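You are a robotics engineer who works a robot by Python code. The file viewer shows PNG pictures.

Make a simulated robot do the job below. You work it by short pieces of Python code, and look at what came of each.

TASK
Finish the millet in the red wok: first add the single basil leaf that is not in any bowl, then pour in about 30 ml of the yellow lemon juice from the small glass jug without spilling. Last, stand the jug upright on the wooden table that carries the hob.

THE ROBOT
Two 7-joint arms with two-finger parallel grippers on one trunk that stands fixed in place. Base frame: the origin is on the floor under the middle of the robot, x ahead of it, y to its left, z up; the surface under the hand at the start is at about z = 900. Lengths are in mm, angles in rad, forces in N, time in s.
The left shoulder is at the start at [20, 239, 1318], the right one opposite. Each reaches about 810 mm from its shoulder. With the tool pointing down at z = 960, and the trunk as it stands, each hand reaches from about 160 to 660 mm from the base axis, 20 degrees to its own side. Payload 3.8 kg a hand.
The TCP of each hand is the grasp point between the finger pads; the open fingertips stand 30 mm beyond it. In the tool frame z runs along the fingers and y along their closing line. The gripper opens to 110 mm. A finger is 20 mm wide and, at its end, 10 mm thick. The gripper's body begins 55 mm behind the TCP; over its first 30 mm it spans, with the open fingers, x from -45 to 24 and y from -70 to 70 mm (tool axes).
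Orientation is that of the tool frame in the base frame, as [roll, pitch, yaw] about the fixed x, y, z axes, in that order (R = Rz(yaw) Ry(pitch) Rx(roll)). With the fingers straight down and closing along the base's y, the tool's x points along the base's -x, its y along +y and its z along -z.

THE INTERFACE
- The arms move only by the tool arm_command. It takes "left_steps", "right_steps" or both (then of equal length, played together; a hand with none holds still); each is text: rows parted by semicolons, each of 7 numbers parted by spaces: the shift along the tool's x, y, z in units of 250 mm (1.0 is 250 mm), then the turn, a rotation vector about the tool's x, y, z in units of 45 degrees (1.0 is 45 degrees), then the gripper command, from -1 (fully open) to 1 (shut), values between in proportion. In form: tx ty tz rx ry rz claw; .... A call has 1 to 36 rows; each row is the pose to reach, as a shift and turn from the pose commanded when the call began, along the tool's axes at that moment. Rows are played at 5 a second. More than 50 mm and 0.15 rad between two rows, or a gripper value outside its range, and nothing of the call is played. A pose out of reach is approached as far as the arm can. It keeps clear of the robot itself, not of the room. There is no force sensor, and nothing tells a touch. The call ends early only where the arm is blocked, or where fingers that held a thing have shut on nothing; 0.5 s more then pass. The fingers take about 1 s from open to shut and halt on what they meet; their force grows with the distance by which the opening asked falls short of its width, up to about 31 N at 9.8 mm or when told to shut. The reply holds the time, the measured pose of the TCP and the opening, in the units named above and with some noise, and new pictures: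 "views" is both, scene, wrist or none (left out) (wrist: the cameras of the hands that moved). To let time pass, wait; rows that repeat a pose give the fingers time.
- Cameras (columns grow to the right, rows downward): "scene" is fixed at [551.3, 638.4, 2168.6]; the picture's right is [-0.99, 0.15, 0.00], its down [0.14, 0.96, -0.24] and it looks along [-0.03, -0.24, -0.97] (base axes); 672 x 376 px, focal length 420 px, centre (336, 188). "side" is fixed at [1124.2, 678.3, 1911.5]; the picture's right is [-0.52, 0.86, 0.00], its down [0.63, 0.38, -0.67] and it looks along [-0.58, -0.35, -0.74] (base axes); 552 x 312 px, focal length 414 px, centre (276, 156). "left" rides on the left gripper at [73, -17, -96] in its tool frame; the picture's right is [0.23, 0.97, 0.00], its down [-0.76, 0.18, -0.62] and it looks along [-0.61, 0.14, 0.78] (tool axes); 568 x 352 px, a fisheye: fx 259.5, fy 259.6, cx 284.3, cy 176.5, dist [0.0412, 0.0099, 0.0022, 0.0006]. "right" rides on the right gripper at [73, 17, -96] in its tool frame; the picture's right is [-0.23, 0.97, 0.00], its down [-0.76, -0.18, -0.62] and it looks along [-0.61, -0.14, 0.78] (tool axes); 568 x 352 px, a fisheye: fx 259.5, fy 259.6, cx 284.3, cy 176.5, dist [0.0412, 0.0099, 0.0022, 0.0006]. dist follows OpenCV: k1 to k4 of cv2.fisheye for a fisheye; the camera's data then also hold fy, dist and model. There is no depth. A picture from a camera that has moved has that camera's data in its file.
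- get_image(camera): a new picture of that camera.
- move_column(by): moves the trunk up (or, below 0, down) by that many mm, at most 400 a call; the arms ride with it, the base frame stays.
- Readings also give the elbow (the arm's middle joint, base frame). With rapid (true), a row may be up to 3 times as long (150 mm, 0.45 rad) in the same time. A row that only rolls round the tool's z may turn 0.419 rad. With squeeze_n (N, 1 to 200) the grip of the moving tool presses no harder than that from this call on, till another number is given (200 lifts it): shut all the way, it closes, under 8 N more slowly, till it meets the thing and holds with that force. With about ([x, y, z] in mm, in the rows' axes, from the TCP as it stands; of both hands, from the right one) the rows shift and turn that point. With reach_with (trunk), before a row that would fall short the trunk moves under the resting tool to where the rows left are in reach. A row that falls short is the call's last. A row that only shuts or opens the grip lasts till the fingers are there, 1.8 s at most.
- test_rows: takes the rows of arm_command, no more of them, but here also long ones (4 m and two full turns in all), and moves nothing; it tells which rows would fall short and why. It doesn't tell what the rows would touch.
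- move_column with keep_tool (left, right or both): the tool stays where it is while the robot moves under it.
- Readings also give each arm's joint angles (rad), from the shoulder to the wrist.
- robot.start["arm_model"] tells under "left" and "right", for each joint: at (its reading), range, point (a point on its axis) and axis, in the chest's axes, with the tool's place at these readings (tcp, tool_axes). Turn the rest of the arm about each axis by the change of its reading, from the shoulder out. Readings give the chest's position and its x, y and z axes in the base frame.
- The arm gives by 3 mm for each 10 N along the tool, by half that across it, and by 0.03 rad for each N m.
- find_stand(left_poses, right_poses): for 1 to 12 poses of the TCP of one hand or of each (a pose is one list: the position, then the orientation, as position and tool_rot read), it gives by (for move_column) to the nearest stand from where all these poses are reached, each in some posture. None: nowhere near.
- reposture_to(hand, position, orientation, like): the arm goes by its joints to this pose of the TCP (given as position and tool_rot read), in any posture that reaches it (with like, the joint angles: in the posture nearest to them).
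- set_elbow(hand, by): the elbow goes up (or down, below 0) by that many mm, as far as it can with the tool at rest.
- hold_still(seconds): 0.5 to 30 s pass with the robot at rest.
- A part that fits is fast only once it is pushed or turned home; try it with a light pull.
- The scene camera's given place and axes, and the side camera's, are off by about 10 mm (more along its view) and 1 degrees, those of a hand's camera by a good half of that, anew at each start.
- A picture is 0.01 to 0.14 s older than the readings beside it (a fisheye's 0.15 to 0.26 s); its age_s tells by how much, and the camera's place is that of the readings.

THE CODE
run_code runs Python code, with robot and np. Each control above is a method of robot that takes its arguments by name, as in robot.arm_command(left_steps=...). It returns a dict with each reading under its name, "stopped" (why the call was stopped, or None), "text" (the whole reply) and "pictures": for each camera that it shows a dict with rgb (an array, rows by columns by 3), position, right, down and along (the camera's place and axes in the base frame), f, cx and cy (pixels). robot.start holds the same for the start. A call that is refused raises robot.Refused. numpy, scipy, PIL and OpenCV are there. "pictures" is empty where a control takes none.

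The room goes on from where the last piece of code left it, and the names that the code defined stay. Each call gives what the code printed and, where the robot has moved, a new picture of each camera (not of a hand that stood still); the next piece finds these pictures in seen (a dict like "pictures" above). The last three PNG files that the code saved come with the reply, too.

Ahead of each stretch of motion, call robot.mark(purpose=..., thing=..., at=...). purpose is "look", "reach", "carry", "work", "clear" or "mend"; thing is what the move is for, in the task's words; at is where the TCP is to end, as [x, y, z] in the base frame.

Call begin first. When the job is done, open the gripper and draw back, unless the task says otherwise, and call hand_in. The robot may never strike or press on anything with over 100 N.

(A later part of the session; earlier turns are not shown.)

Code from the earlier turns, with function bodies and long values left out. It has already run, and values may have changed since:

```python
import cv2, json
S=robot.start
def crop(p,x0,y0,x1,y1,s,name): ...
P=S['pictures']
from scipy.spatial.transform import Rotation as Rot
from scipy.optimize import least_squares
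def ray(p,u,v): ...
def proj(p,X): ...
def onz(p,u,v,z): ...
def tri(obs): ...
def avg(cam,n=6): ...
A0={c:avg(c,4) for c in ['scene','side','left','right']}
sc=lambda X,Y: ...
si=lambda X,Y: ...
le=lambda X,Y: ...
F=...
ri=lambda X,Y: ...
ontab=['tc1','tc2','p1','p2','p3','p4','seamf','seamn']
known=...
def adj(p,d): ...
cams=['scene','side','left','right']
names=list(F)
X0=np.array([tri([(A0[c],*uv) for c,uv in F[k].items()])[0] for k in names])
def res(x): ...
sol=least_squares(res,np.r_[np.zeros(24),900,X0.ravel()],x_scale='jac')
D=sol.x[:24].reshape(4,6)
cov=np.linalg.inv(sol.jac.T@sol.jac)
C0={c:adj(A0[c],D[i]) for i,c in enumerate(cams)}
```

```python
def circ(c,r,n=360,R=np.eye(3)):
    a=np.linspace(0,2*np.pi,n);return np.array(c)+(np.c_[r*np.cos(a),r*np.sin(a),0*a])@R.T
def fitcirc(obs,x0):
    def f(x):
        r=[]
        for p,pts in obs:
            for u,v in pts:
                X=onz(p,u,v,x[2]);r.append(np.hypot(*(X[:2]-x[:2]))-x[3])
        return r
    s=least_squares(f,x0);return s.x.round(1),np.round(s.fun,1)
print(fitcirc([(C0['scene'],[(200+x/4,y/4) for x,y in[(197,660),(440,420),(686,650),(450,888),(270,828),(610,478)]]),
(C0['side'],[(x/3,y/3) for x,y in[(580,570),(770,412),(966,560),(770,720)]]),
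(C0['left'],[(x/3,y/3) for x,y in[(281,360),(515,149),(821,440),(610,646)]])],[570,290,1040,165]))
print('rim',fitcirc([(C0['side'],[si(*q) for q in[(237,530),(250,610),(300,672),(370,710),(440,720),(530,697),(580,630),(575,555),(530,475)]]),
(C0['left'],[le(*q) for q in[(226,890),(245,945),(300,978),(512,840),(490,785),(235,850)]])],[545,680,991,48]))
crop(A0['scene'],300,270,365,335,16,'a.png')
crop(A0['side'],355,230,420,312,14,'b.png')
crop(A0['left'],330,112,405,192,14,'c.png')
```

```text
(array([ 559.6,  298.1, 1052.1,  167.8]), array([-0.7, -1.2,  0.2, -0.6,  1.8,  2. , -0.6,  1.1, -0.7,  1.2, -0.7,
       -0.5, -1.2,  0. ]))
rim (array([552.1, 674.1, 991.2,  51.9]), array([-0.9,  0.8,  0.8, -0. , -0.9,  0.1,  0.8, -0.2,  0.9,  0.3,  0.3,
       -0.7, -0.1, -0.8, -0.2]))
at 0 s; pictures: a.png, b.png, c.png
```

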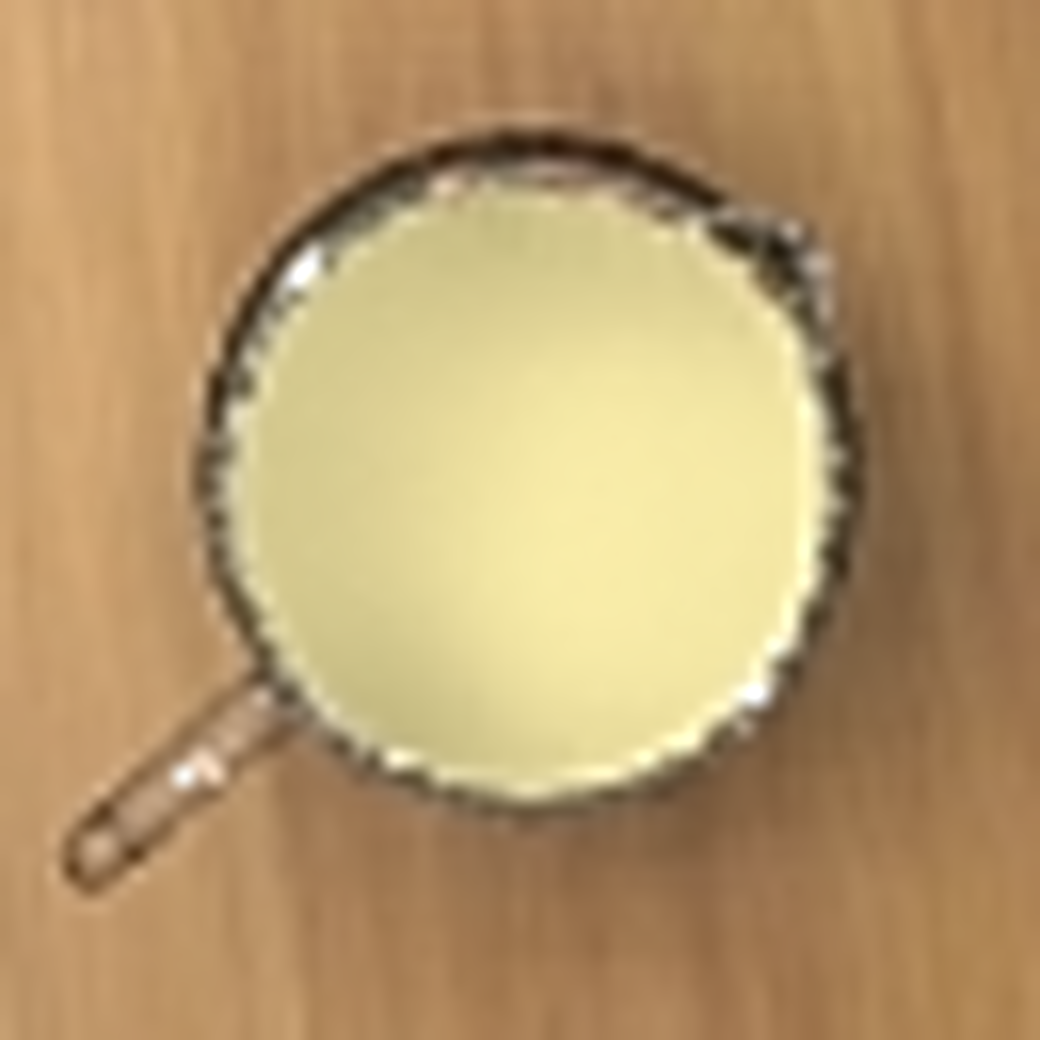

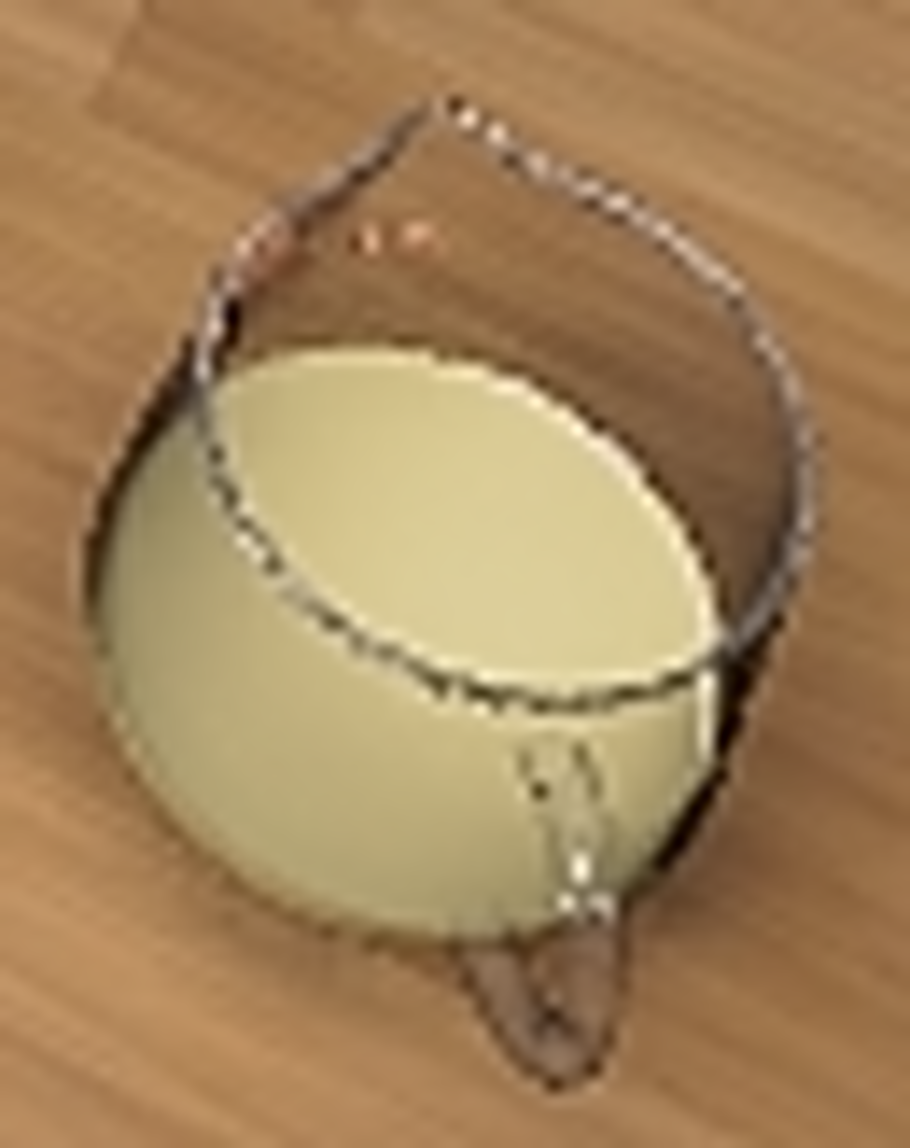

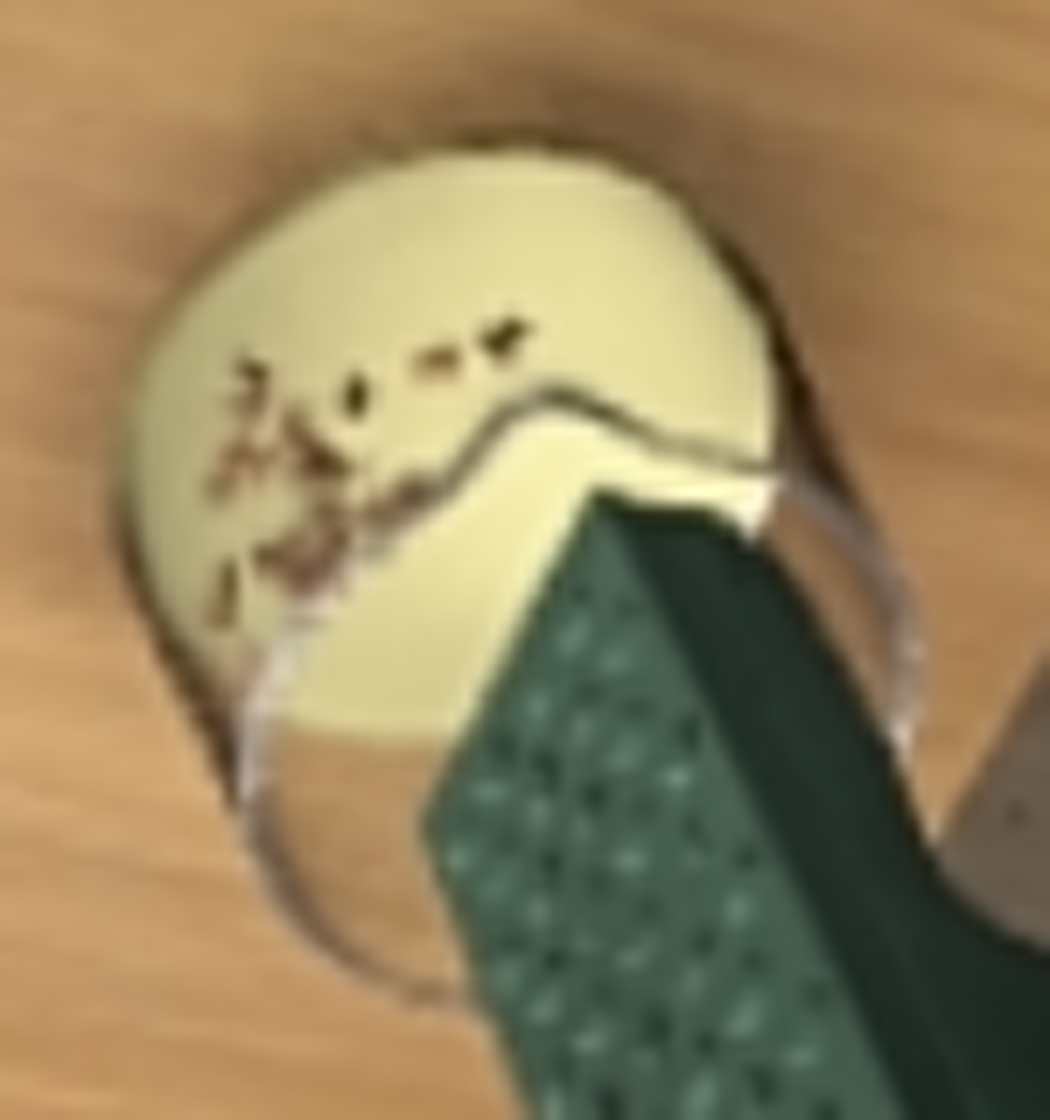

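```python
from scipy.spatial.transform import Slerp
from scipy.interpolate import CubicSpline
Rz=lambda d:Rot.from_euler('z',d,degrees=True).as_matrix()
Ry=lambda d:Rot.from_euler('y',d,degrees=True).as_matrix()
Rx=lambda d:Rot.from_euler('x',d,degrees=True).as_matrix()
RD=np.diag([-1.,1,-1])
AM=S['arm_model']['left']
def fk(q,chest=np.array([0,0,1318.3])):
    R=np.eye(3);t=np.zeros(3);pts=[]
    for i in range(7):
        a=np.array(AM['axis'][i]);a=a/np.linalg.norm(a);p=np.array(AM['point'][i])
        pts.append(R@p+t+chest)
        Ri=Rot.from_rotvec(a*(q[i]-AM['at'][i])).as_matrix()
        t=R@(p-Ri@p)+t;R=R@Ri
    return R@np.array(AM['tcp'])+t+chest,R@np.array(AM['tool_axes']).T,pts
for e in [0.035,0.2,0.3,0.5,0.7,0.9]:
    q=list(AM['at']);q[3]=e;_,_,pts=fk(q);print(e,np.linalg.norm(pts[5]-pts[1]))
cmd={'p':np.array([374.6,436.4,1312.0]),'R':RD.copy(),'w':110.}
def rows_of(path):
    out=[]
    for p,R,w in path:
        d=cmd['R'].T@(p-cmd['p'])/250;r=Rot.from_matrix(cmd['R'].T@R).as_rotvec()/(np.pi/4)
        out.append(' '.join('%.5f'%v for v in [*d,*r,np.clip(1-w/55,-1,1)]))
    return '; '.join(out)
def steps(path):
    pp=[(cmd['p'],cmd['R'],0)]+path
    return max(np.linalg.norm(b[0]-a[0]) for a,b in zip(pp,pp[1:])),max(Rot.from_matrix(a[1].T@b[1]).magnitude() for a,b in zip(pp,pp[1:]))
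def ease(n,a=.3):
    t=np.linspace(0,1,1001);v=np.minimum(1,np.minimum(t,1-t)/a);v=np.sin(v*np.pi/2)**2;s=np.cumsum(v);s/=s[-1]
    return np.interp(np.arange(1,n+1)/n,t,s)
def bez(P,s):
    P=[np.array(p,float) for p in P]
    while len(P)>1:P=[a*(1-s)+b*s for a,b in zip(P,P[1:])]
    return P[0]
def plan(ctrl,R1,w1,n,frm=None,rr=(0,1),wr=(0,1)):
    p0,R0,w0=frm or (cmd['p'],cmd['R'],cmd['w'])
    sl=Slerp([0,1],Rot.from_matrix([R0,R1]));f=lambda s,r:float(np.clip((s-r[0])/(r[1]-r[0]),0,1))
    return [(bez([p0]+list(ctrl),s),sl(f(s,rr)).as_matrix(),w0+(w1-w0)*f(s,wr)) for s in ease(n)]
LOG=[]
def go(path,**kw):
    r=robot.arm_command(left_steps=rows_of(path),**kw)
    cmd['p'],cmd['R'],cmd['w']=path[-1]
    Rm=Rot.from_euler('xyz',r['left_tool_rot']).as_matrix()
    print('t',r['t'],'stopped',r['stopped'],'pos',r['left_position'],'err',np.round(np.array(r['left_position'])-cmd['p'],1),'roterr deg',np.degrees(Rot.from_matrix(Rm@cmd['R'].T).as_rotvec()).round(2),'w',r['left_gripper_width'],'q',r['left_joint angles'],'elbow',r['left_elbow'],'chest',r['chest position'])
    LOG.append(r);return r
def test(path):
    print(steps(path),robot.test_rows(left_steps=rows_of(path))['text'])
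for uv in[sc(808,192),sc(905,203),sc(815,230),sc(900,185)]:print(onz(C0['scene'],*uv,900.5))
for uv in[le(320,119),le(312,223)]:print(onz(C0['left'],*uv,900.5))
RL=Rz(96.3)@RD
p1=plan([[355,570,1180],[349,588,990]],RL,60,18);test(p1)
for tl in[20,25,30,35]:
    Rj=Rz(31)@Ry(-tl)@RD
    print(tl,Rj[:,2]);test([(np.array([573,626,988.]),Rj,40)])
```

```text
0.035 620.9692323817308
0.2 622.8425579728732
0.3 621.9187583992255
0.5 615.4213066695943
0.7 602.784895558565
0.9 584.1364389339665
[365.22570838 585.62128537 900.5       ]
[330.34923886 594.90056232 900.5       ]
[365.11782029 599.66936617 900.5       ]
[330.97861615 588.14366766 900.5       ]
[331.07244227 588.96402134 900.5       ]
[364.88598136 598.64011333 900.5       ]
(np.float64(28.937960191208795), 0.13339302140242398) every row is in reach
20 [ 0.29316848  0.1761534  -0.93969262]
(np.float64(424.60183701910665), 0.6415538223330745) left hand would fall short: row 1 (row 1: joint 1, 5 at its end (1 is at the shoulder); short by 85.0 mm and 0.122 rad; the last pose is in reach with the trunk moved by -50.0 mm; with reach_with the robot looks for a place from which the rows are in reach)
25 [ 0.36225455  0.2176645  -0.90630779]
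(np.float64(424.60183701910665), 0.6916945821959549) left hand would fall short: row 1 (row 1: joint 1 at its end (1 is at the shoulder); short by 77.0 mm and 0.122 rad; another posture of the arm reaches the last pose; with reach_with the robot looks for a place from which the rows are in reach)
30 [ 0.42858365  0.25751904 -0.8660254 ]
(np.float64(424.60183701910665), 0.7484262650670529) left hand would fall short: row 1 (row 1: joint 1 at its end (1 is at the shoulder); short by 68.0 mm and 0.122 rad; another posture of the arm reaches the last pose; with reach_with the robot looks for a place from which the rows are in reach)
35 [ 0.49165097  0.2954137  -0.81915204]
(np.float64(424.60183701910665), 0.810363863249072) left hand would fall short: row 1 (row 1: joint 1 at its end (1 is at the shoulder); short by 64.0 mm and 0.122 rad; another posture of the arm reaches the last pose; with reach_with the robot looks for a place from which the rows are in reach)
at 0 s; pictures: scene, side
```

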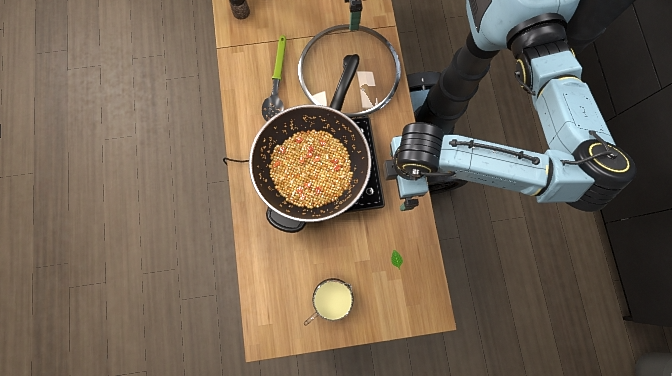

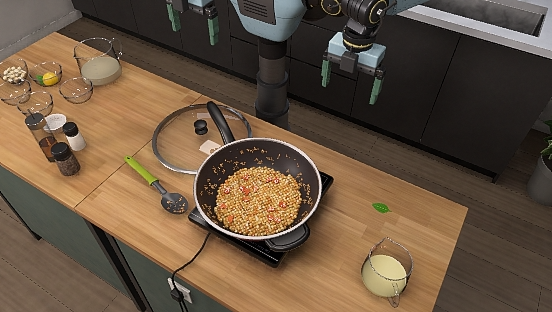

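```python
rng=np.array(AM['range'])
def ik(p,R,q0,chest=np.array([0,0,1318.3]),wq=0.3):
    def f(q):
        t,Rq,pts=fk(q,chest);return np.r_[t-p,300*Rot.from_matrix(Rq@R.T).as_rotvec(),wq*(q-q0)]
    s=least_squares(f,np.clip(q0,rng[:,0]+.06,rng[:,1]-.06),bounds=(rng[:,0]+.05,rng[:,1]-.05));return s.x,np.linalg.norm(s.fun[:6])
Rj=Rz(31)@Ry(-32)@RD
seq=[(np.array([349,588,990.]),RL,60),(np.array([349,588,929.]),RL,60),(np.array([370,560,1130.]),Rz(80)@RD,60),(np.array([530,320,1130.]),Rz(40)@RD,60),(np.array([530,320,1045.]),Rz(31)@RD,60),(np.array([520,380,1130.]),Rz(31)@RD,60),(np.array([540,605,1060.]),Rj,60),(np.array([573,626,988.]),Rj,40),(np.array([573,600,1180.]),Rj,40),(np.array([620,270,1180.]),Rz(10)@Ry(-32)@RD,40),(np.array([600,270,1130.]),Rz(10)@Ry(-72)@RD,40)]
test(seq)
for q0 in [[0.5,1.1,-0.8,1.3,1.5,-1.3,1.5],[1.0,1.2,-1.0,1.3,1.5,-1.3,-1.0]]:
    q=np.array(q0)
    for p,R,w in seq:
        q,e=ik(p,R,q);print(p,q.round(2),round(e,1),fk(q)[2][3].round(0))
    print()
```

```text
(np.float64(356.82197241761895), 1.6807520696705394) left hand would fall short: row 5, 8, 9 (row 5: joint 1, 2 at its end (1 is at the shoulder); short by 18.0 mm and 0.035 rad; another posture of the arm reaches the last pose; with reach_with the robot looks for a place from which the rows are in reach)
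[349. 588. 990.] [ 0.47  1.44 -0.78  1.47  1.48 -1.26  1.67] 0.0 [  67.  556. 1273.]
[349. 588. 929.] [ 0.43  1.34 -0.82  1.36  1.43 -1.17  1.64] 0.0 [  79.  547. 1240.]
[ 370.  560. 1130.] [ 0.72  1.46 -0.63  1.6   1.49 -1.66  1.49] 0.0 [  72.  558. 1295.]
[ 530.  320. 1130.] [ 1.2   0.73 -0.94  1.38  1.21 -1.87  1.21] 0.0 [ 265.  435. 1242.]
[ 530.  320. 1045.] [ 1.07  0.72 -1.    1.34  1.16 -1.7   1.02] 0.0 [ 255.  434. 1210.]
[ 520.  380. 1130.] [ 1.19  0.84 -0.93  1.36  1.24 -1.84  0.93] 0.0 [ 242.  464. 1249.]
[ 540.  605. 1060.] [ 0.95  1.14 -0.95  1.21  1.01 -1.05  0.62] 0.0 [ 157.  522. 1242.]
[573. 626. 988.] [ 0.98  0.91 -0.96  0.75  1.03 -0.87  0.39] 0.0 [ 210.  477. 1211.]
[ 573.  600. 1180.] [ 1.25  1.05 -0.92  1.09  0.99 -1.32  0.5 ] 0.0 [ 197.  507. 1278.]
[ 620.  270. 1180.] [ 1.29  0.66 -1.04  1.46  0.88 -1.51  0.82] 0.0 [ 284.  415. 1256.]
[ 600.  270. 1130.] [ 0.89  0.81 -1.08  1.84 -0.05 -1.13  1.32] 0.0 [ 216.  455. 1178.]

[349. 588. 990.] [ 0.79  1.47 -1.15  1.47  1.53 -1.21  1.67] 0.0 [  71.  557. 1285.]
[349. 588. 929.] [ 0.72  1.38 -1.19  1.36  1.51 -1.09  1.65] 0.0 [  87.  550. 1258.]
[ 370.  560. 1130.] [ 1.02  1.49 -0.97  1.6   1.53 -1.62  1.49] 0.0 [  71.  558. 1306.]
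[ 530.  320. 1130.] [ 1.31  0.78 -1.14  1.38  1.34 -1.77  1.24] 0.0 [ 264.  446. 1267.]
[ 530.  320. 1045.] [ 1.19  0.77 -1.2   1.34  1.28 -1.6   1.06] 0.0 [ 257.  442. 1234.]
[ 520.  380. 1130.] [ 1.31  0.89 -1.14  1.36  1.36 -1.75  0.96] 0.0 [ 240.  472. 1272.]
[ 540.  605. 1060.] [ 1.09  1.17 -1.18  1.21  1.09 -0.99  0.66] 0.0 [ 158.  526. 1260.]
[573. 626. 988.] [ 1.06  0.93 -1.17  0.75  1.16 -0.81  0.43] 0.0 [ 212.  481. 1223.]
[ 573.  600. 1180.] [ 1.36  1.08 -1.13  1.09  1.09 -1.26  0.53] 0.0 [ 194.  511. 1294.]
[ 620.  270. 1180.] [ 1.39  0.69 -1.21  1.46  0.97 -1.44  0.88] 0.0 [ 283.  423. 1280.]
[ 600.  270. 1130.] [ 1.01  0.85 -1.25  1.84 -0.03 -1.13  1.43] 0.0 [ 224.  462. 1203.]
at 0 s; pictures: scene, side
```

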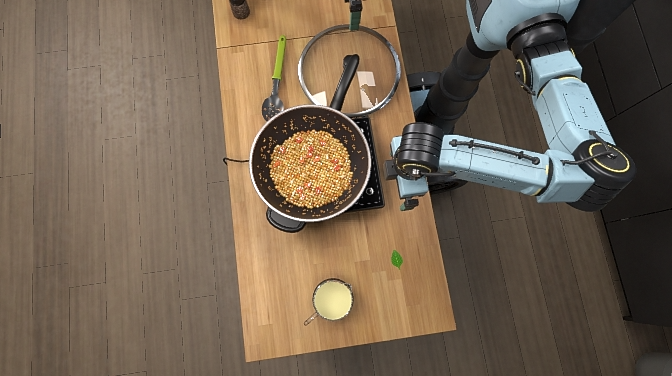

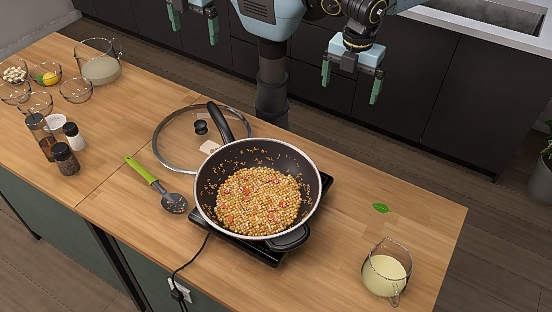

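```python
pg=np.array([349,588,1005.])
qg,e=ik(pg,RL,np.array([0.75,1.15,-1.1,1.47,1.3,-1.3,1.67]));print(qg.round(2),e,fk(qg)[2][3])
qs=np.array(AM['at'])
for s in np.linspace(0,1,11):
    t,R,pts=fk(qs+(qg-qs)*s);tip=t+30*R[:,2];cam=t+R@[73,-17,-96]
    print(t.round(0),R[:,2].round(2),'dwok',np.hypot(*(tip[:2]-[560,298])).round(0),cam.round(0))
```

```text
[ 0.75  1.49 -1.06  1.49  1.53 -1.25  1.68] 0.00020263537270189807 [  66.69310001  557.83529925 1289.10984459]
[ 375.  437. 1312.] [ 0.  0. -1.] dwok 232.0 [ 302.  420. 1408.]
[ 370.  477. 1294.] [ 0.03 -0.01 -1.  ] dwok 261.0 [ 300.  444. 1388.]
[ 363.  513. 1271.] [ 0.05 -0.01 -1.  ] dwok 291.0 [ 300.  467. 1365.]
[ 355.  544. 1243.] [ 0.06 -0.02 -1.  ] dwok 318.0 [ 303.  487. 1337.]
[ 348.  568. 1212.] [ 0.07 -0.02 -1.  ] dwok 341.0 [ 307.  503. 1307.]
[ 342.  585. 1177.] [ 0.06 -0.03 -1.  ] dwok 358.0 [ 314.  516. 1273.]
[ 338.  596. 1141.] [ 0.06 -0.03 -1.  ] dwok 369.0 [ 322.  525. 1238.]
[ 337.  601. 1104.] [ 0.05 -0.04 -1.  ] dwok 374.0 [ 333.  529. 1203.]
[ 338.  600. 1069.] [ 0.03 -0.03 -1.  ] dwok 373.0 [ 345.  529. 1167.]
[ 342.  595. 1035.] [ 0.01 -0.02 -1.  ] dwok 368.0 [ 359.  525. 1133.]
[ 349.  588. 1005.] [-0.  0. -1.] dwok 359.0 [ 374.  517. 1101.]
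at 0 s; pictures: none, as the robot has not moved
```

```python
robot.mark(purpose='reach',thing='basil leaf',at=[349,590,929])
r=robot.reposture_to(hand='left',position=pg.tolist(),orientation=Rot.from_matrix(RL).as_euler('xyz').tolist(),like=qg.tolist())
print(r['text'])
cmd.update(p=pg.copy(),R=RL.copy())
```

```text
t: 2.9
left_position: [349.1, 587.7, 1004.8]
left_tool_rot: [3.137, -0.001, -1.459]
left_gripper_width: 110.0
left_joint angles: [0.689, 1.48, -0.997, 1.491, 1.525, -1.265, 1.679]
left_elbow: [67.2, 558.5, 1286.8]
right_position: [421.4, 26.8, 1350.9]
right_tool_rot: [3.141, -0.001, 3.141]
right_gripper_width: 110.0
right_joint angles: [1.857, 0.059, -1.241, 1.299, -1.37, 1.972, -1.813]
right_elbow: [328.2, -227.4, 1420.6]
trunk travel left (down, up): [-415.0, 155.0]
chest position: [1.3, -1.0, 1318.6]
chest axes: [[1.0, 0.0, 0.0], [0.0, 1.0, -0.0001], [0.0, 0.0001, 1.0]]
at 3 s; pictures: scene, left, side
```

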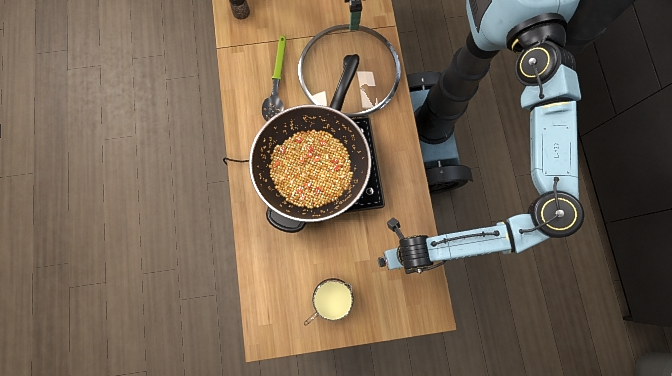

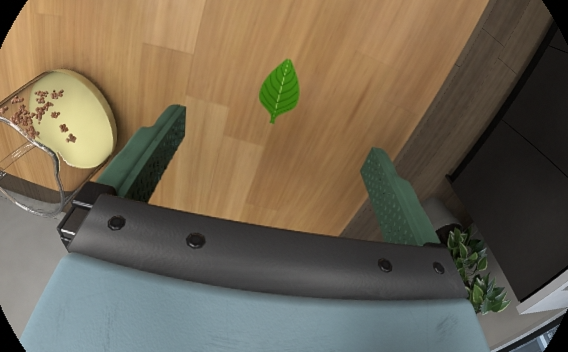

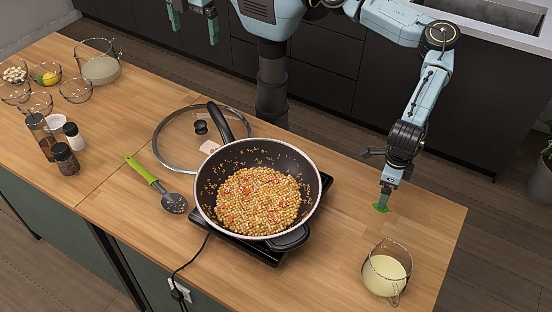

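```python
A1={c:avg(c,4) for c in ['scene','side','left']}
print({k:v for k,v in A1['left'].items() if k!='rgb'})
crop(A1['left'],130,20,400,190,6,'a.png')
crop(A1['left'],0,50,140,230,7,'b.png')
crop(A1['side'],345,130,435,225,10,'c.png')
```

```text
{'position': array([ 374.5,  519.4, 1100.6]), 'right': array([-0.942 , -0.3357,  0.0056]), 'down': array([-0.2593,  0.738 ,  0.623 ]), 'along': array([-0.2133,  0.5854, -0.7822]), 'f': 259.5, 'cx': 284.3, 'cy': 176.5, 'fy': 259.6, 'dist': array([0.0412, 0.0099, 0.0022, 0.0006]), 'model': 'fisheye', 'age_s': 0.261, 't': None}
at 3 s; pictures: a.png, b.png, c.png
```

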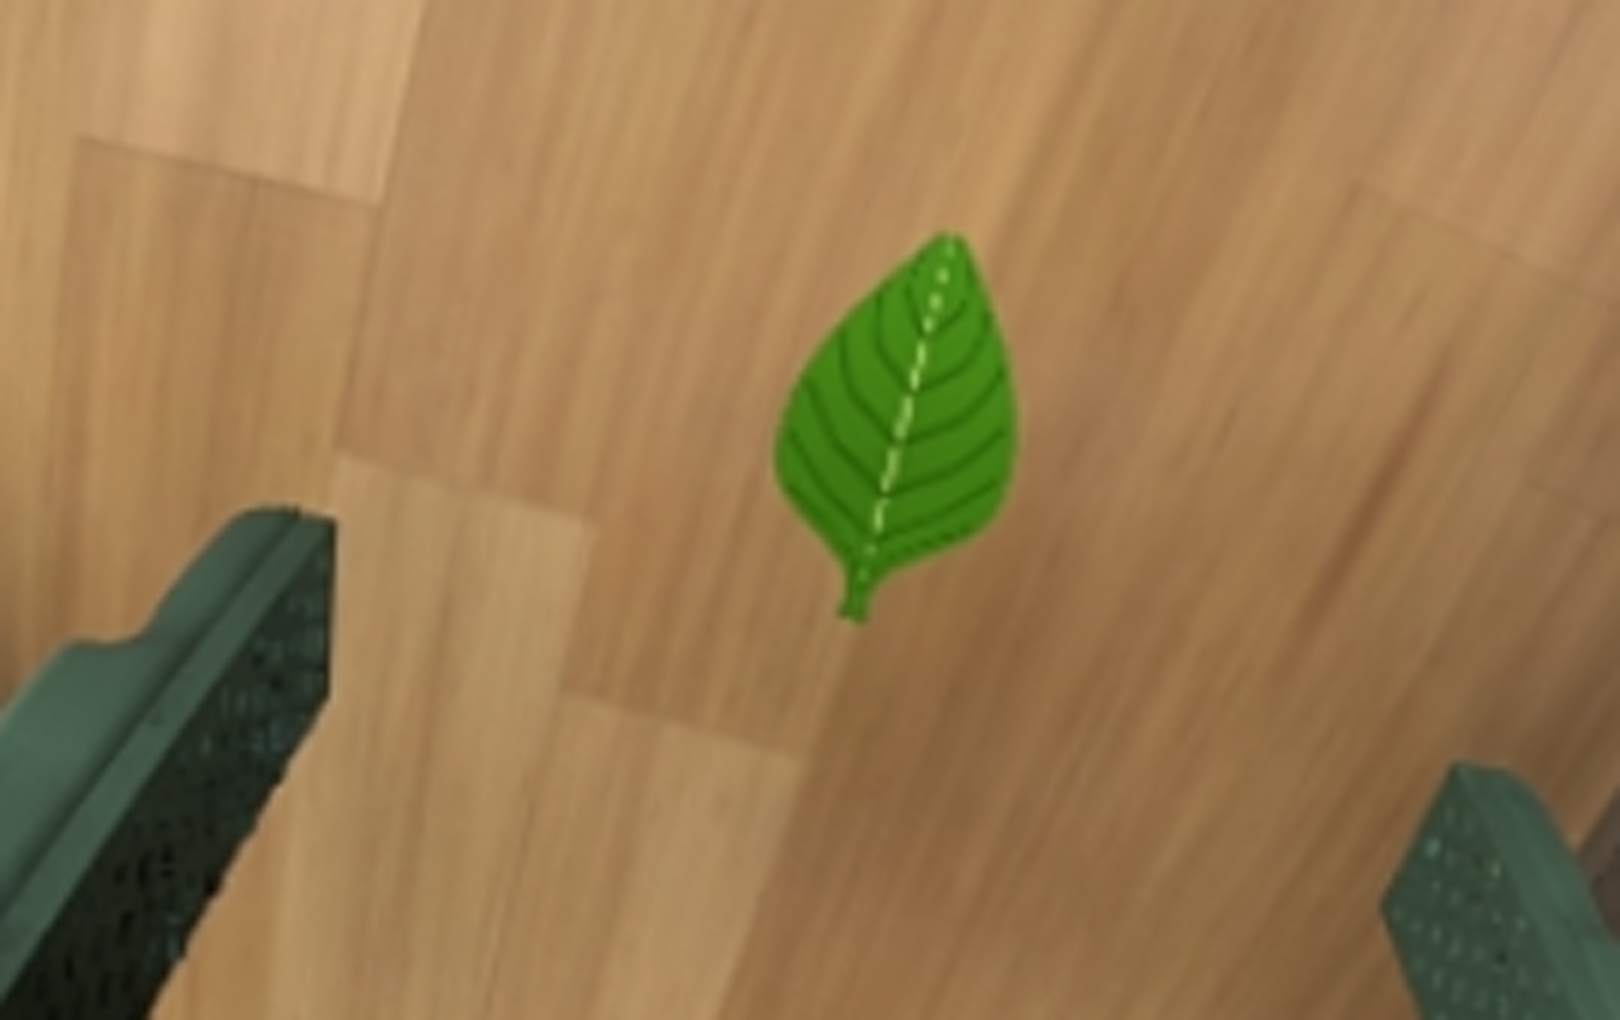

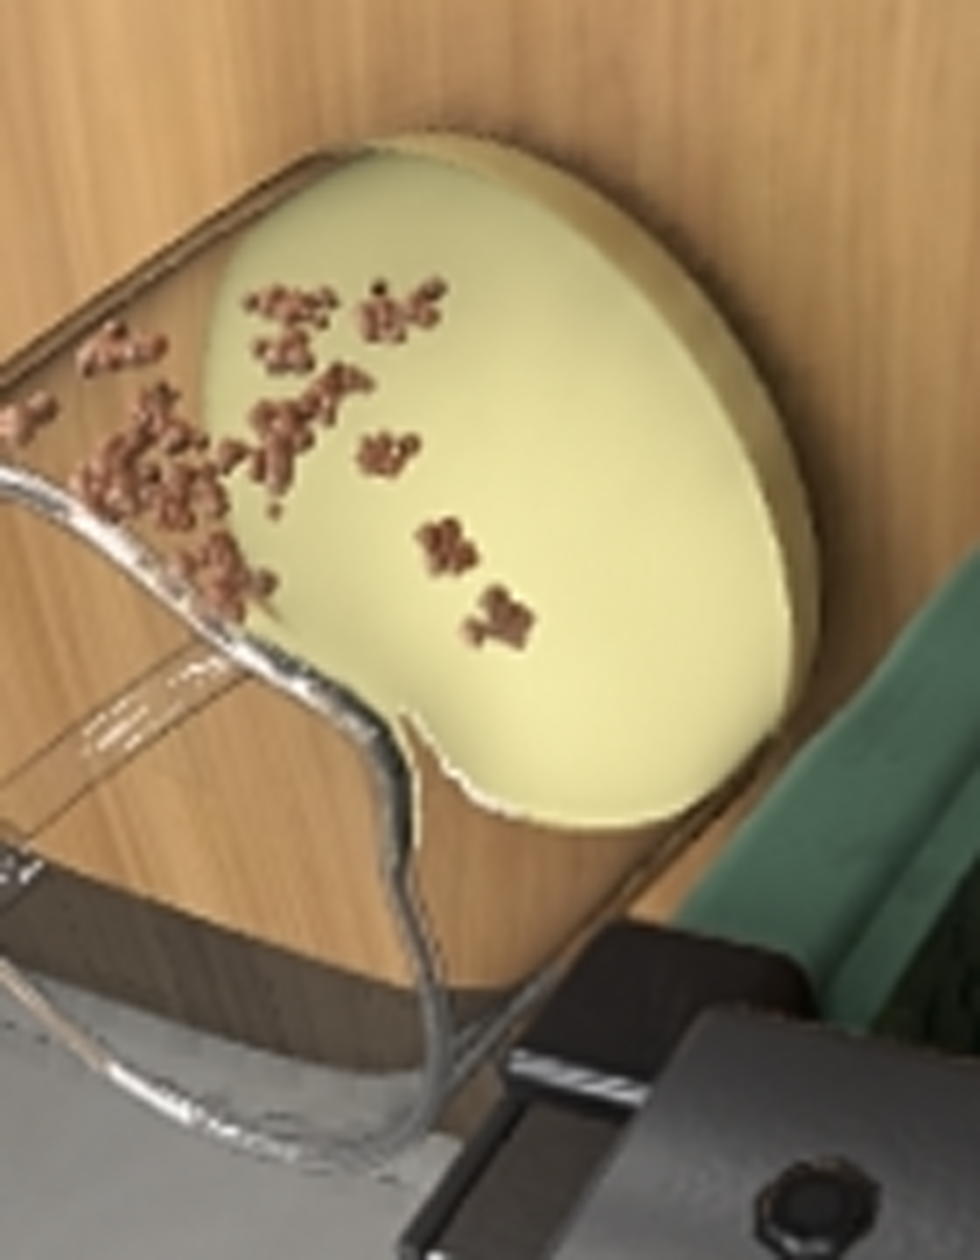

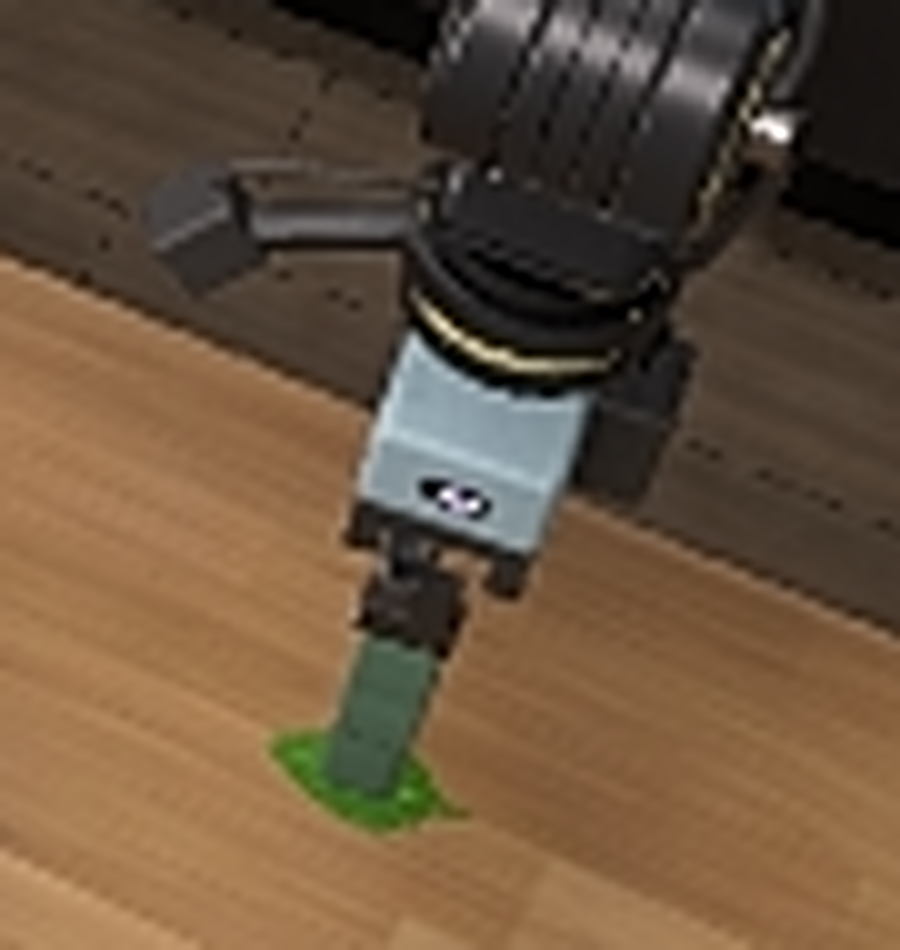

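```python
l1=lambda X,Y:(130+X/6,20+Y/6)
for k,q in dict(leaftip=(950,233),stem=(851,622),p1=(379,208),p2=(79,136),p3=(590,522),p4=(806,761)).items():F[k]['L1']=l1(*q)
F['spout']['L1']=(392/7,50+728/7)
F['p5']={'L1':l1(338,452),'scene':sc(660,307),'side':si(325,333),'left':le(298,398)};ontab.append('p5')
# nominal camera in tool frame
R0m=Rot.from_euler('xyz',S['left_tool_rot']).as_matrix()
TC=dict(P['left']);TC['position']=np.array([73.,-17,-96])
for k in['right','down','along']:TC[k]=R0m.T@P['left'][k]
print(R0m.T@(P['left']['position']-S['left_position']),RL.T@(A1['left']['position']-pg),[TC[k].round(4) for k in['right','down','along']])
fing=[([10,-55,30],l1(336,519)),([-10,-55,30],l1(329,697)),([10,55,30],l1(1455,765)),([-10,55,30],l1(1380,907))]
for X,uv in fing:print(proj(TC,X)[0]-uv)
def adjc(p,d):
    q=dict(p);B=np.c_[p['right'],p['down'],p['along']]
    U,_,Vt=np.linalg.svd(B);B=U@Vt
    q['position']=p['position']+B@d[:3];B2=B@Rot.from_rotvec(d[3:]).as_matrix()
    q['right'],q['down'],q['along']=B2.T;return q
V={'scene':(A0['scene'],0),'side':(A0['side'],1),'left':(A0['left'],2),'right':(A0['right'],3),'L1':(A1['left'],2)}
known.append(('side',pg+RL@[0,-64,30],(345+361/10,130+790/10)))
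def bundle():
    global D,C,PT,zt
    names=list(F);X0=np.array([tri([(V[c][0],*uv) for c,uv in F[k].items()])[0] for k in names])
    hv=[c for c in V if V[c][1]==2];nh=len(hv)*6
    def mk(x):
        D=x[:24].reshape(4,6);E=x[26:26+nh].reshape(-1,6)
        return {c:adjc(p,D[i]+(E[hv.index(c)] if c in hv else 0)) for c,(p,i) in V.items()},D,E
    def res(x):
        C,D,E=mk(x);zt=x[24];X=x[26+nh:].reshape(-1,3);r=[]
        for i,k in enumerate(names):
            for c,uv in F[k].items(): r+=list((proj(C[c],X[i])[0]-uv)/0.5)
            if k in ontab:r.append((X[i,2]-zt)/0.3)
        for c,Xk,uv in known:r+=list((proj(C[c],Xk)[0]-uv)/1.0)
        T=adjc(TC,D[2])
        for Xk,uv in fing:r+=list((proj(T,np.array(Xk)*[x[25],1,1])[0]-uv)/1.0)
        for i in range(4):
            s=1 if i<2 else .55
            r+=list(D[i,:3]/(np.array([6,6,10])*s))+list(D[i,3:]/(0.011*s))
        r+=list((E/[.7,.7,.7,.001,.001,.001]).ravel())
        r.append((zt-900)/8);r.append((x[25]-1)/.2);return np.array(r)
    sol=least_squares(res,np.r_[np.zeros(24),900,1,np.zeros(nh),X0.ravel()],x_scale='jac',loss='soft_l1',f_scale=2)
    C,D,E=mk(sol.x);zt=sol.x[24];PT=dict(zip(names,sol.x[26+nh:].reshape(-1,3)))
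    np.set_printoptions(suppress=True,linewidth=160)
    print(D.round(4),'zt',zt,np.sqrt(np.linalg.inv(sol.jac.T@sol.jac)[24,24]),sol.x[25],sol.cost);print({k:v.round(1).tolist() for k,v in PT.items()})
    print([(proj(adjc(TC,D[2]),np.array(X)*[sol.x[25],1,1])[0]-uv).round(1) for X,uv in fing])
bundle()
for q in[(774,455),(1008,500),(1018,425),(793,385)]:print(onz(C['L1'],*l1(*q),zt+2))
```

```text
[ 73.62379645 -14.82556804 -96.50880337] [ 70.98394648 -17.81823062 -95.6       ] [array([2.264e-01, 9.741e-01, 4.000e-04]), array([-0.7618,  0.1773, -0.6231]), array([-0.607 ,  0.1407,  0.7821])]
[3.2213189  0.83826676]
[3.35710274 2.3696796 ]
[ 6.34372373 -1.03362186]
[5.71730049 1.3396368 ]
[[ 3.5969 -5.6912 11.6942 -0.0165  0.0075  0.0004]
 [ 5.111  -0.0773  8.6857 -0.0032  0.0063 -0.003 ]
 [ 2.0008  1.2669 -3.4702  0.0024  0.0075 -0.0069]
 [-3.0335  3.7367 -8.5317 -0.0016 -0.0069  0.0017]] zt 894.1174209846862 1.867856786993781 0.9577445049281019 43.496326949919904
{'leaftip': [352.4, 560.1, 895.5], 'stem': [345.6, 620.4, 894.8], 'tc1': [215.0, 810.3, 894.1], 'tc2': [818.9, 808.6, 894.1], 'p1': [427.6, 579.7, 894.2], 'p2': [473.3, 580.1, 894.2], 'p3': [387.4, 617.3, 894.1], 'p4': [344.8, 646.7, 894.1], 'hole': [596.6, -180.0, 902.8], 'seamf': [816.4, -183.8, 894.1], 'seamn': [212.4, -181.6, 894.1], 'spout': [496.6, 641.8, 984.7], 'zero': [402.5, 260.5, 957.7], 'pw': [401.8, 199.0, 958.1], 'minus': [401.1, 385.6, 959.7], 't1': [517.9, 225.5, 982.3], 't2': [550.1, 366.3, 990.7], 't3': [487.3, 309.7, 990.3], 'p5': [426.3, 617.6, 894.1]}
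[array([0.7, 0.9]), array([0.7, 0.5]), array([-0.8, -0.7]), array([-0.5,  0.1])]
[364.81854119 597.90062992 896.11742098]
[331.27511457 593.18373242 896.11742098]
[334.16686497 582.07420367 896.11742098]
[365.49154631 587.10947608 896.11742098]
at 3 s; pictures: none, as the robot has not moved
```

```python
def avg(cam,n=6):
    ps=[robot.get_image(camera=cam)['pictures'][cam] for i in range(n)]
    p=dict(ps[-1])
    for k in['rgb','position','right','down','along']:p[k]=np.mean([q[k].astype(float) for q in ps],0)
    p['sd']=np.std([q['position'] for q in ps],0);return p
a=avg('left',8);print(a['position'],a['sd'],RL.T@(a['position']-pg));V['L1']=(a,2)
r=go(plan([[348.7,592,933]],RL,52,8))
A2={c:avg(c,6) for c in ['side','left']}
crop(A2['left'],130,20,400,230,5,'a.png')
crop(A2['side'],345,150,425,230,10,'c.png')
```

```text
[ 374.5  519.4 1100.6] [0. 0. 0.] [ 70.98394648 -17.81823062 -95.6       ]
t 4.7 stopped None pos [348.9, 592.0, 933.2] err [0.2 0.  0.2] roterr deg [-0.23  0.01  0.05] w 53.6 q [0.604, 1.368, -1.037, 1.349, 1.496, -1.124, 1.628] elbow [79.7, 549.8, 1253.6] chest [1.3, -1.1, 1318.6]
at 5 s; pictures: scene, left, side, a.png, c.png
```

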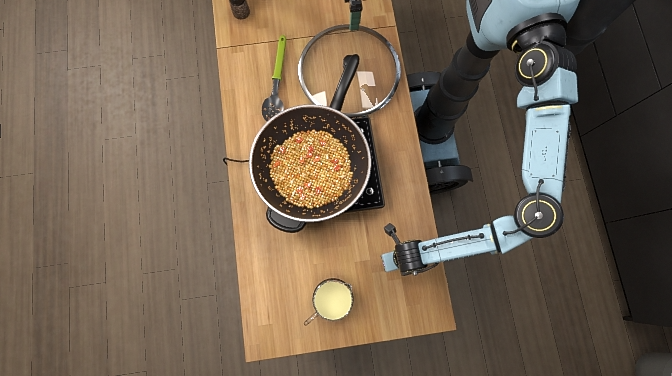

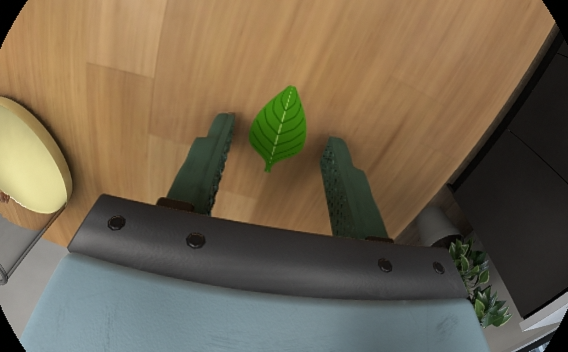

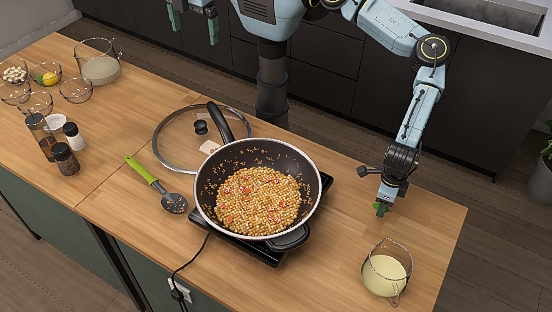

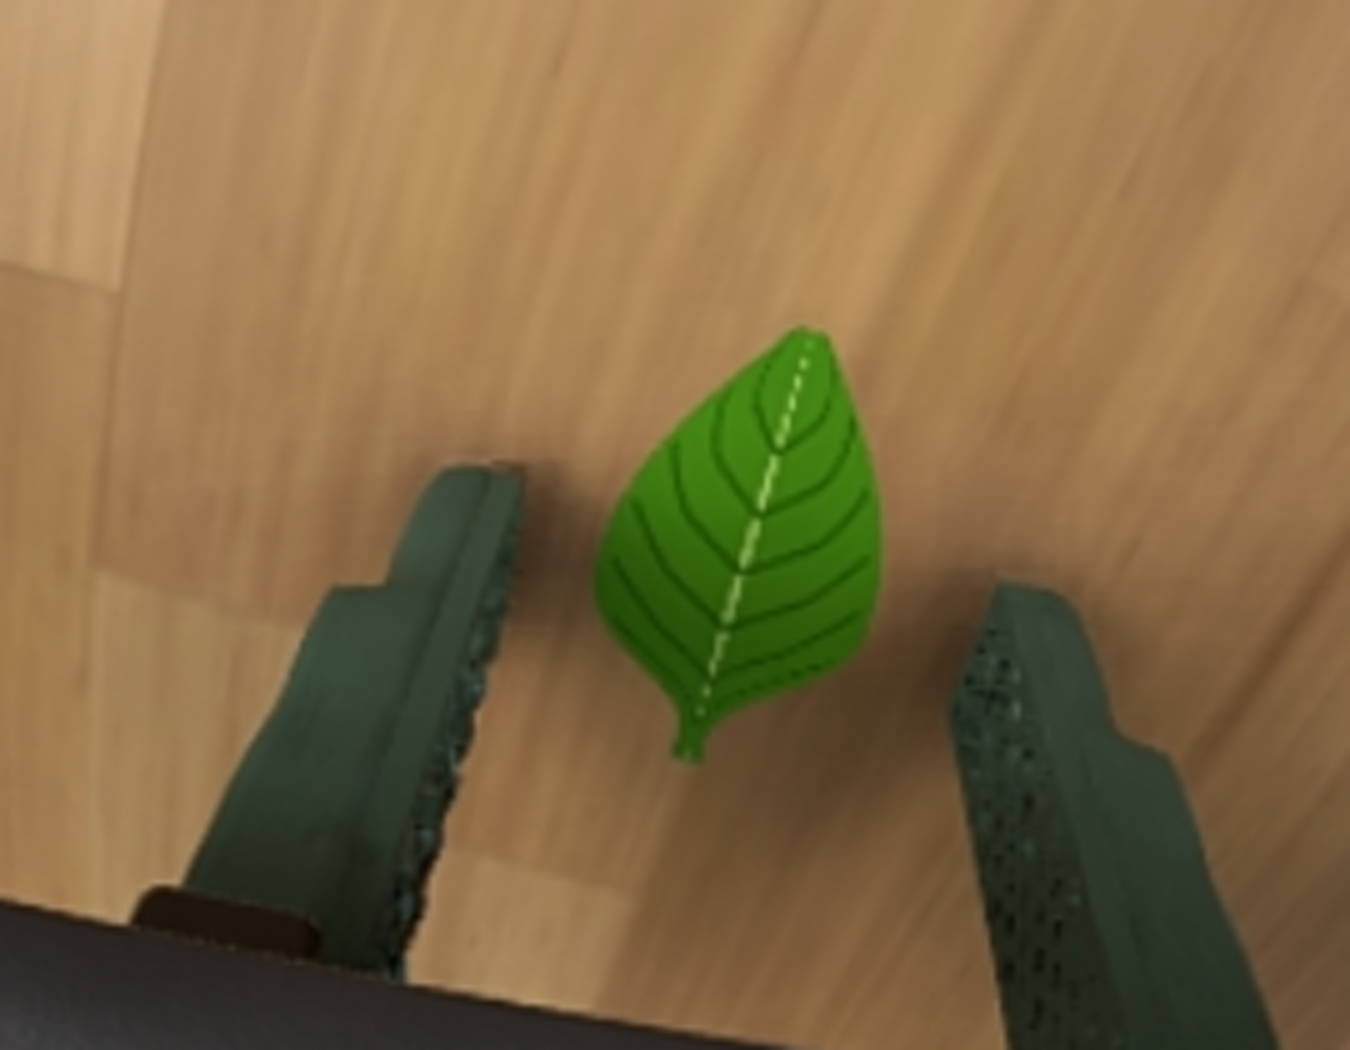

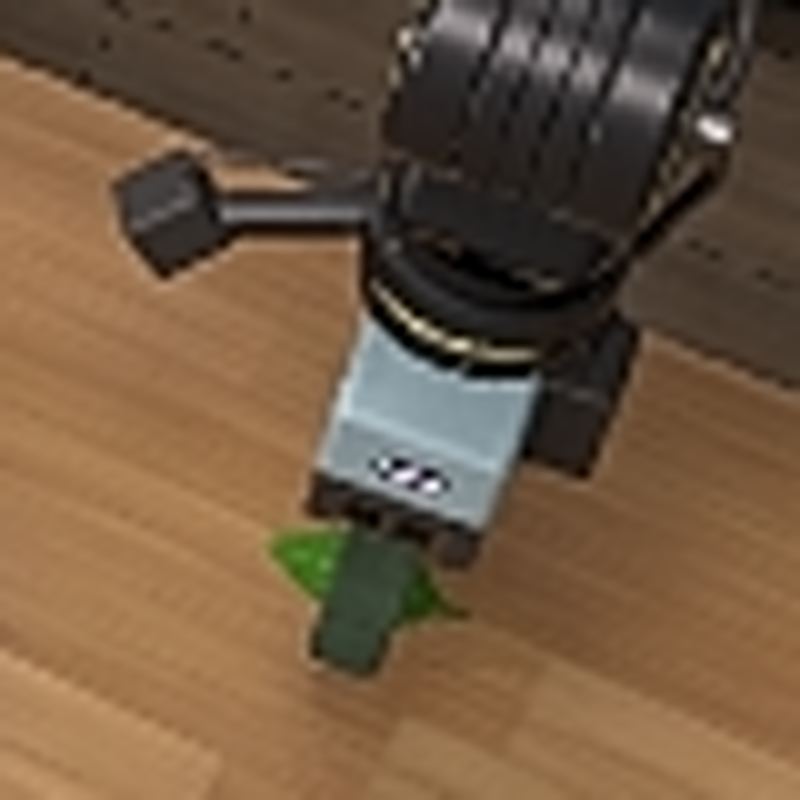

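```python
l2=lambda X,Y:(130+X/5,20+Y/5)
V['L2']=(A2['left'],2)
for k,q in dict(leaftip=(812,327),stem=(686,763),p1=(118,295),p4=(636,893),p5=(96,566)).items():F[k]['L2']=l2(*q)
F['p2']['L2']=(87,62.5)
fing+=[([10,-26.8,30],l2(524,471)),([10,26.8,30],l2(999,582)),([-10,26.8,30],l2(949,712))]
known.append(('side',cmd['p']+RL@[0,-35,30],(345+343/10,150+671/10)))
bundle()
# photometric plane sweep between the two close views
def samp(p,X):
    uv=proj(p,X)-.5;g=p['rgb'].astype(np.float32)
    from scipy.ndimage import map_coordinates
    return np.stack([map_coordinates(g[...,c],[uv[:,1],uv[:,0]],order=1) for c in range(3)],-1)
def ortho(p,z,xs,ys):
    X,Y=np.meshgrid(xs,ys);return samp(p,np.c_[X.ravel(),Y.ravel(),np.full(X.size,z)]).reshape(*X.shape,3)
xs=np.arange(260,480,.5);ys=np.arange(520,580,.5)
def hp(a):
    g=a.mean(2).astype(np.float32);return cv2.GaussianBlur(g,(0,0),1.5)-cv2.GaussianBlur(g,(0,0),10)
for z in[892,895,898,901]:
    a=hp(ortho(adjc(V['L1'][0],D[2]),z,xs,ys));b=hp(ortho(adjc(V['L2'][0],D[2]),z,xs,ys))
    cc,W=cv2.findTransformECC(a,b,np.eye(2,3,dtype=np.float32),cv2.MOTION_AFFINE);print(z,cc,W.round(4).tolist())
```

```text
[[ 4.0636 -5.671  14.1122 -0.0164  0.0071  0.0003]
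 [ 5.5441  0.4704 11.116  -0.0022  0.0062 -0.0035]
 [ 1.9088  1.1176 -2.9433  0.001   0.0073 -0.007 ]
 [-1.9693  3.9297 -8.419  -0.002  -0.0063  0.0018]] zt 896.4995506081201 1.341699461540769 0.9660566559276274 54.22126502981956
{'leaftip': [352.8, 559.6, 899.0], 'stem': [346.7, 619.4, 898.0], 'tc1': [216.3, 808.6, 896.5], 'tc2': [817.9, 807.2, 896.5], 'p1': [427.7, 579.6, 896.5], 'p2': [473.4, 579.6, 896.6], 'p3': [388.0, 616.6, 896.5], 'p4': [345.9, 645.7, 896.4], 'hole': [596.5, -177.9, 904.7], 'seamf': [815.5, -181.5, 896.5], 'seamn': [213.7, -179.6, 896.5], 'spout': [496.6, 641.0, 986.3], 'zero': [403.0, 261.2, 959.1], 'pw': [402.4, 199.8, 959.4], 'minus': [401.6, 385.8, 961.4], 't1': [517.9, 226.2, 983.9], 't2': [550.0, 366.6, 992.4], 't3': [487.4, 310.2, 991.9], 'p5': [427.0, 616.7, 896.5]}
[array([0.6, 0.4]), array([0.6, 0.3]), array([-0.3, -1. ]), array([-0.2,  0. ]), array([1.1, 1.7]), array([-0.9, -0.6]), array([-1.2,  0.1])]
892 0.9782778902045869 [[1.0211000442504883, 0.023800000548362732, -5.357900142669678], [-0.028200000524520874, 0.9666000008583069, 10.797800064086914]]
895 0.9781182494472299 [[1.0149999856948853, 0.0203000009059906, -3.6231000423431396], [-0.02850000001490116, 0.9578999876976013, 11.025199890136719]]
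898 0.9767354198647255 [[1.0063999891281128, 0.021400000900030136, -1.851699948310852], [-0.02879999950528145, 0.951200008392334, 10.99429988861084]]
901 0.9737053757671137 [[0.9994999766349792, 0.019500000402331352, -0.1014999970793724], [-0.028999999165534973, 0.9437000155448914, 11.089500427246094]]
at 5 s; pictures: none, as the robot has not moved
```

```python
r=go(plan([[349.2,592,928.0]],RL,52,3),views='wrist')
crop(r['pictures']['left'],130,20,400,230,5,'a.png')
```

```text
t 5.6 stopped None pos [349.6, 592.4, 930.5] err [0.4 0.4 2.5] roterr deg [-0.22 -0.06  0.11] w 53.6 q [0.6, 1.361, -1.037, 1.342, 1.492, -1.121, 1.627] elbow [84.5, 550.4, 1251.4] chest [-0.1, -1.2, 1317.6]
at 6 s; pictures: scene, side, a.png
```

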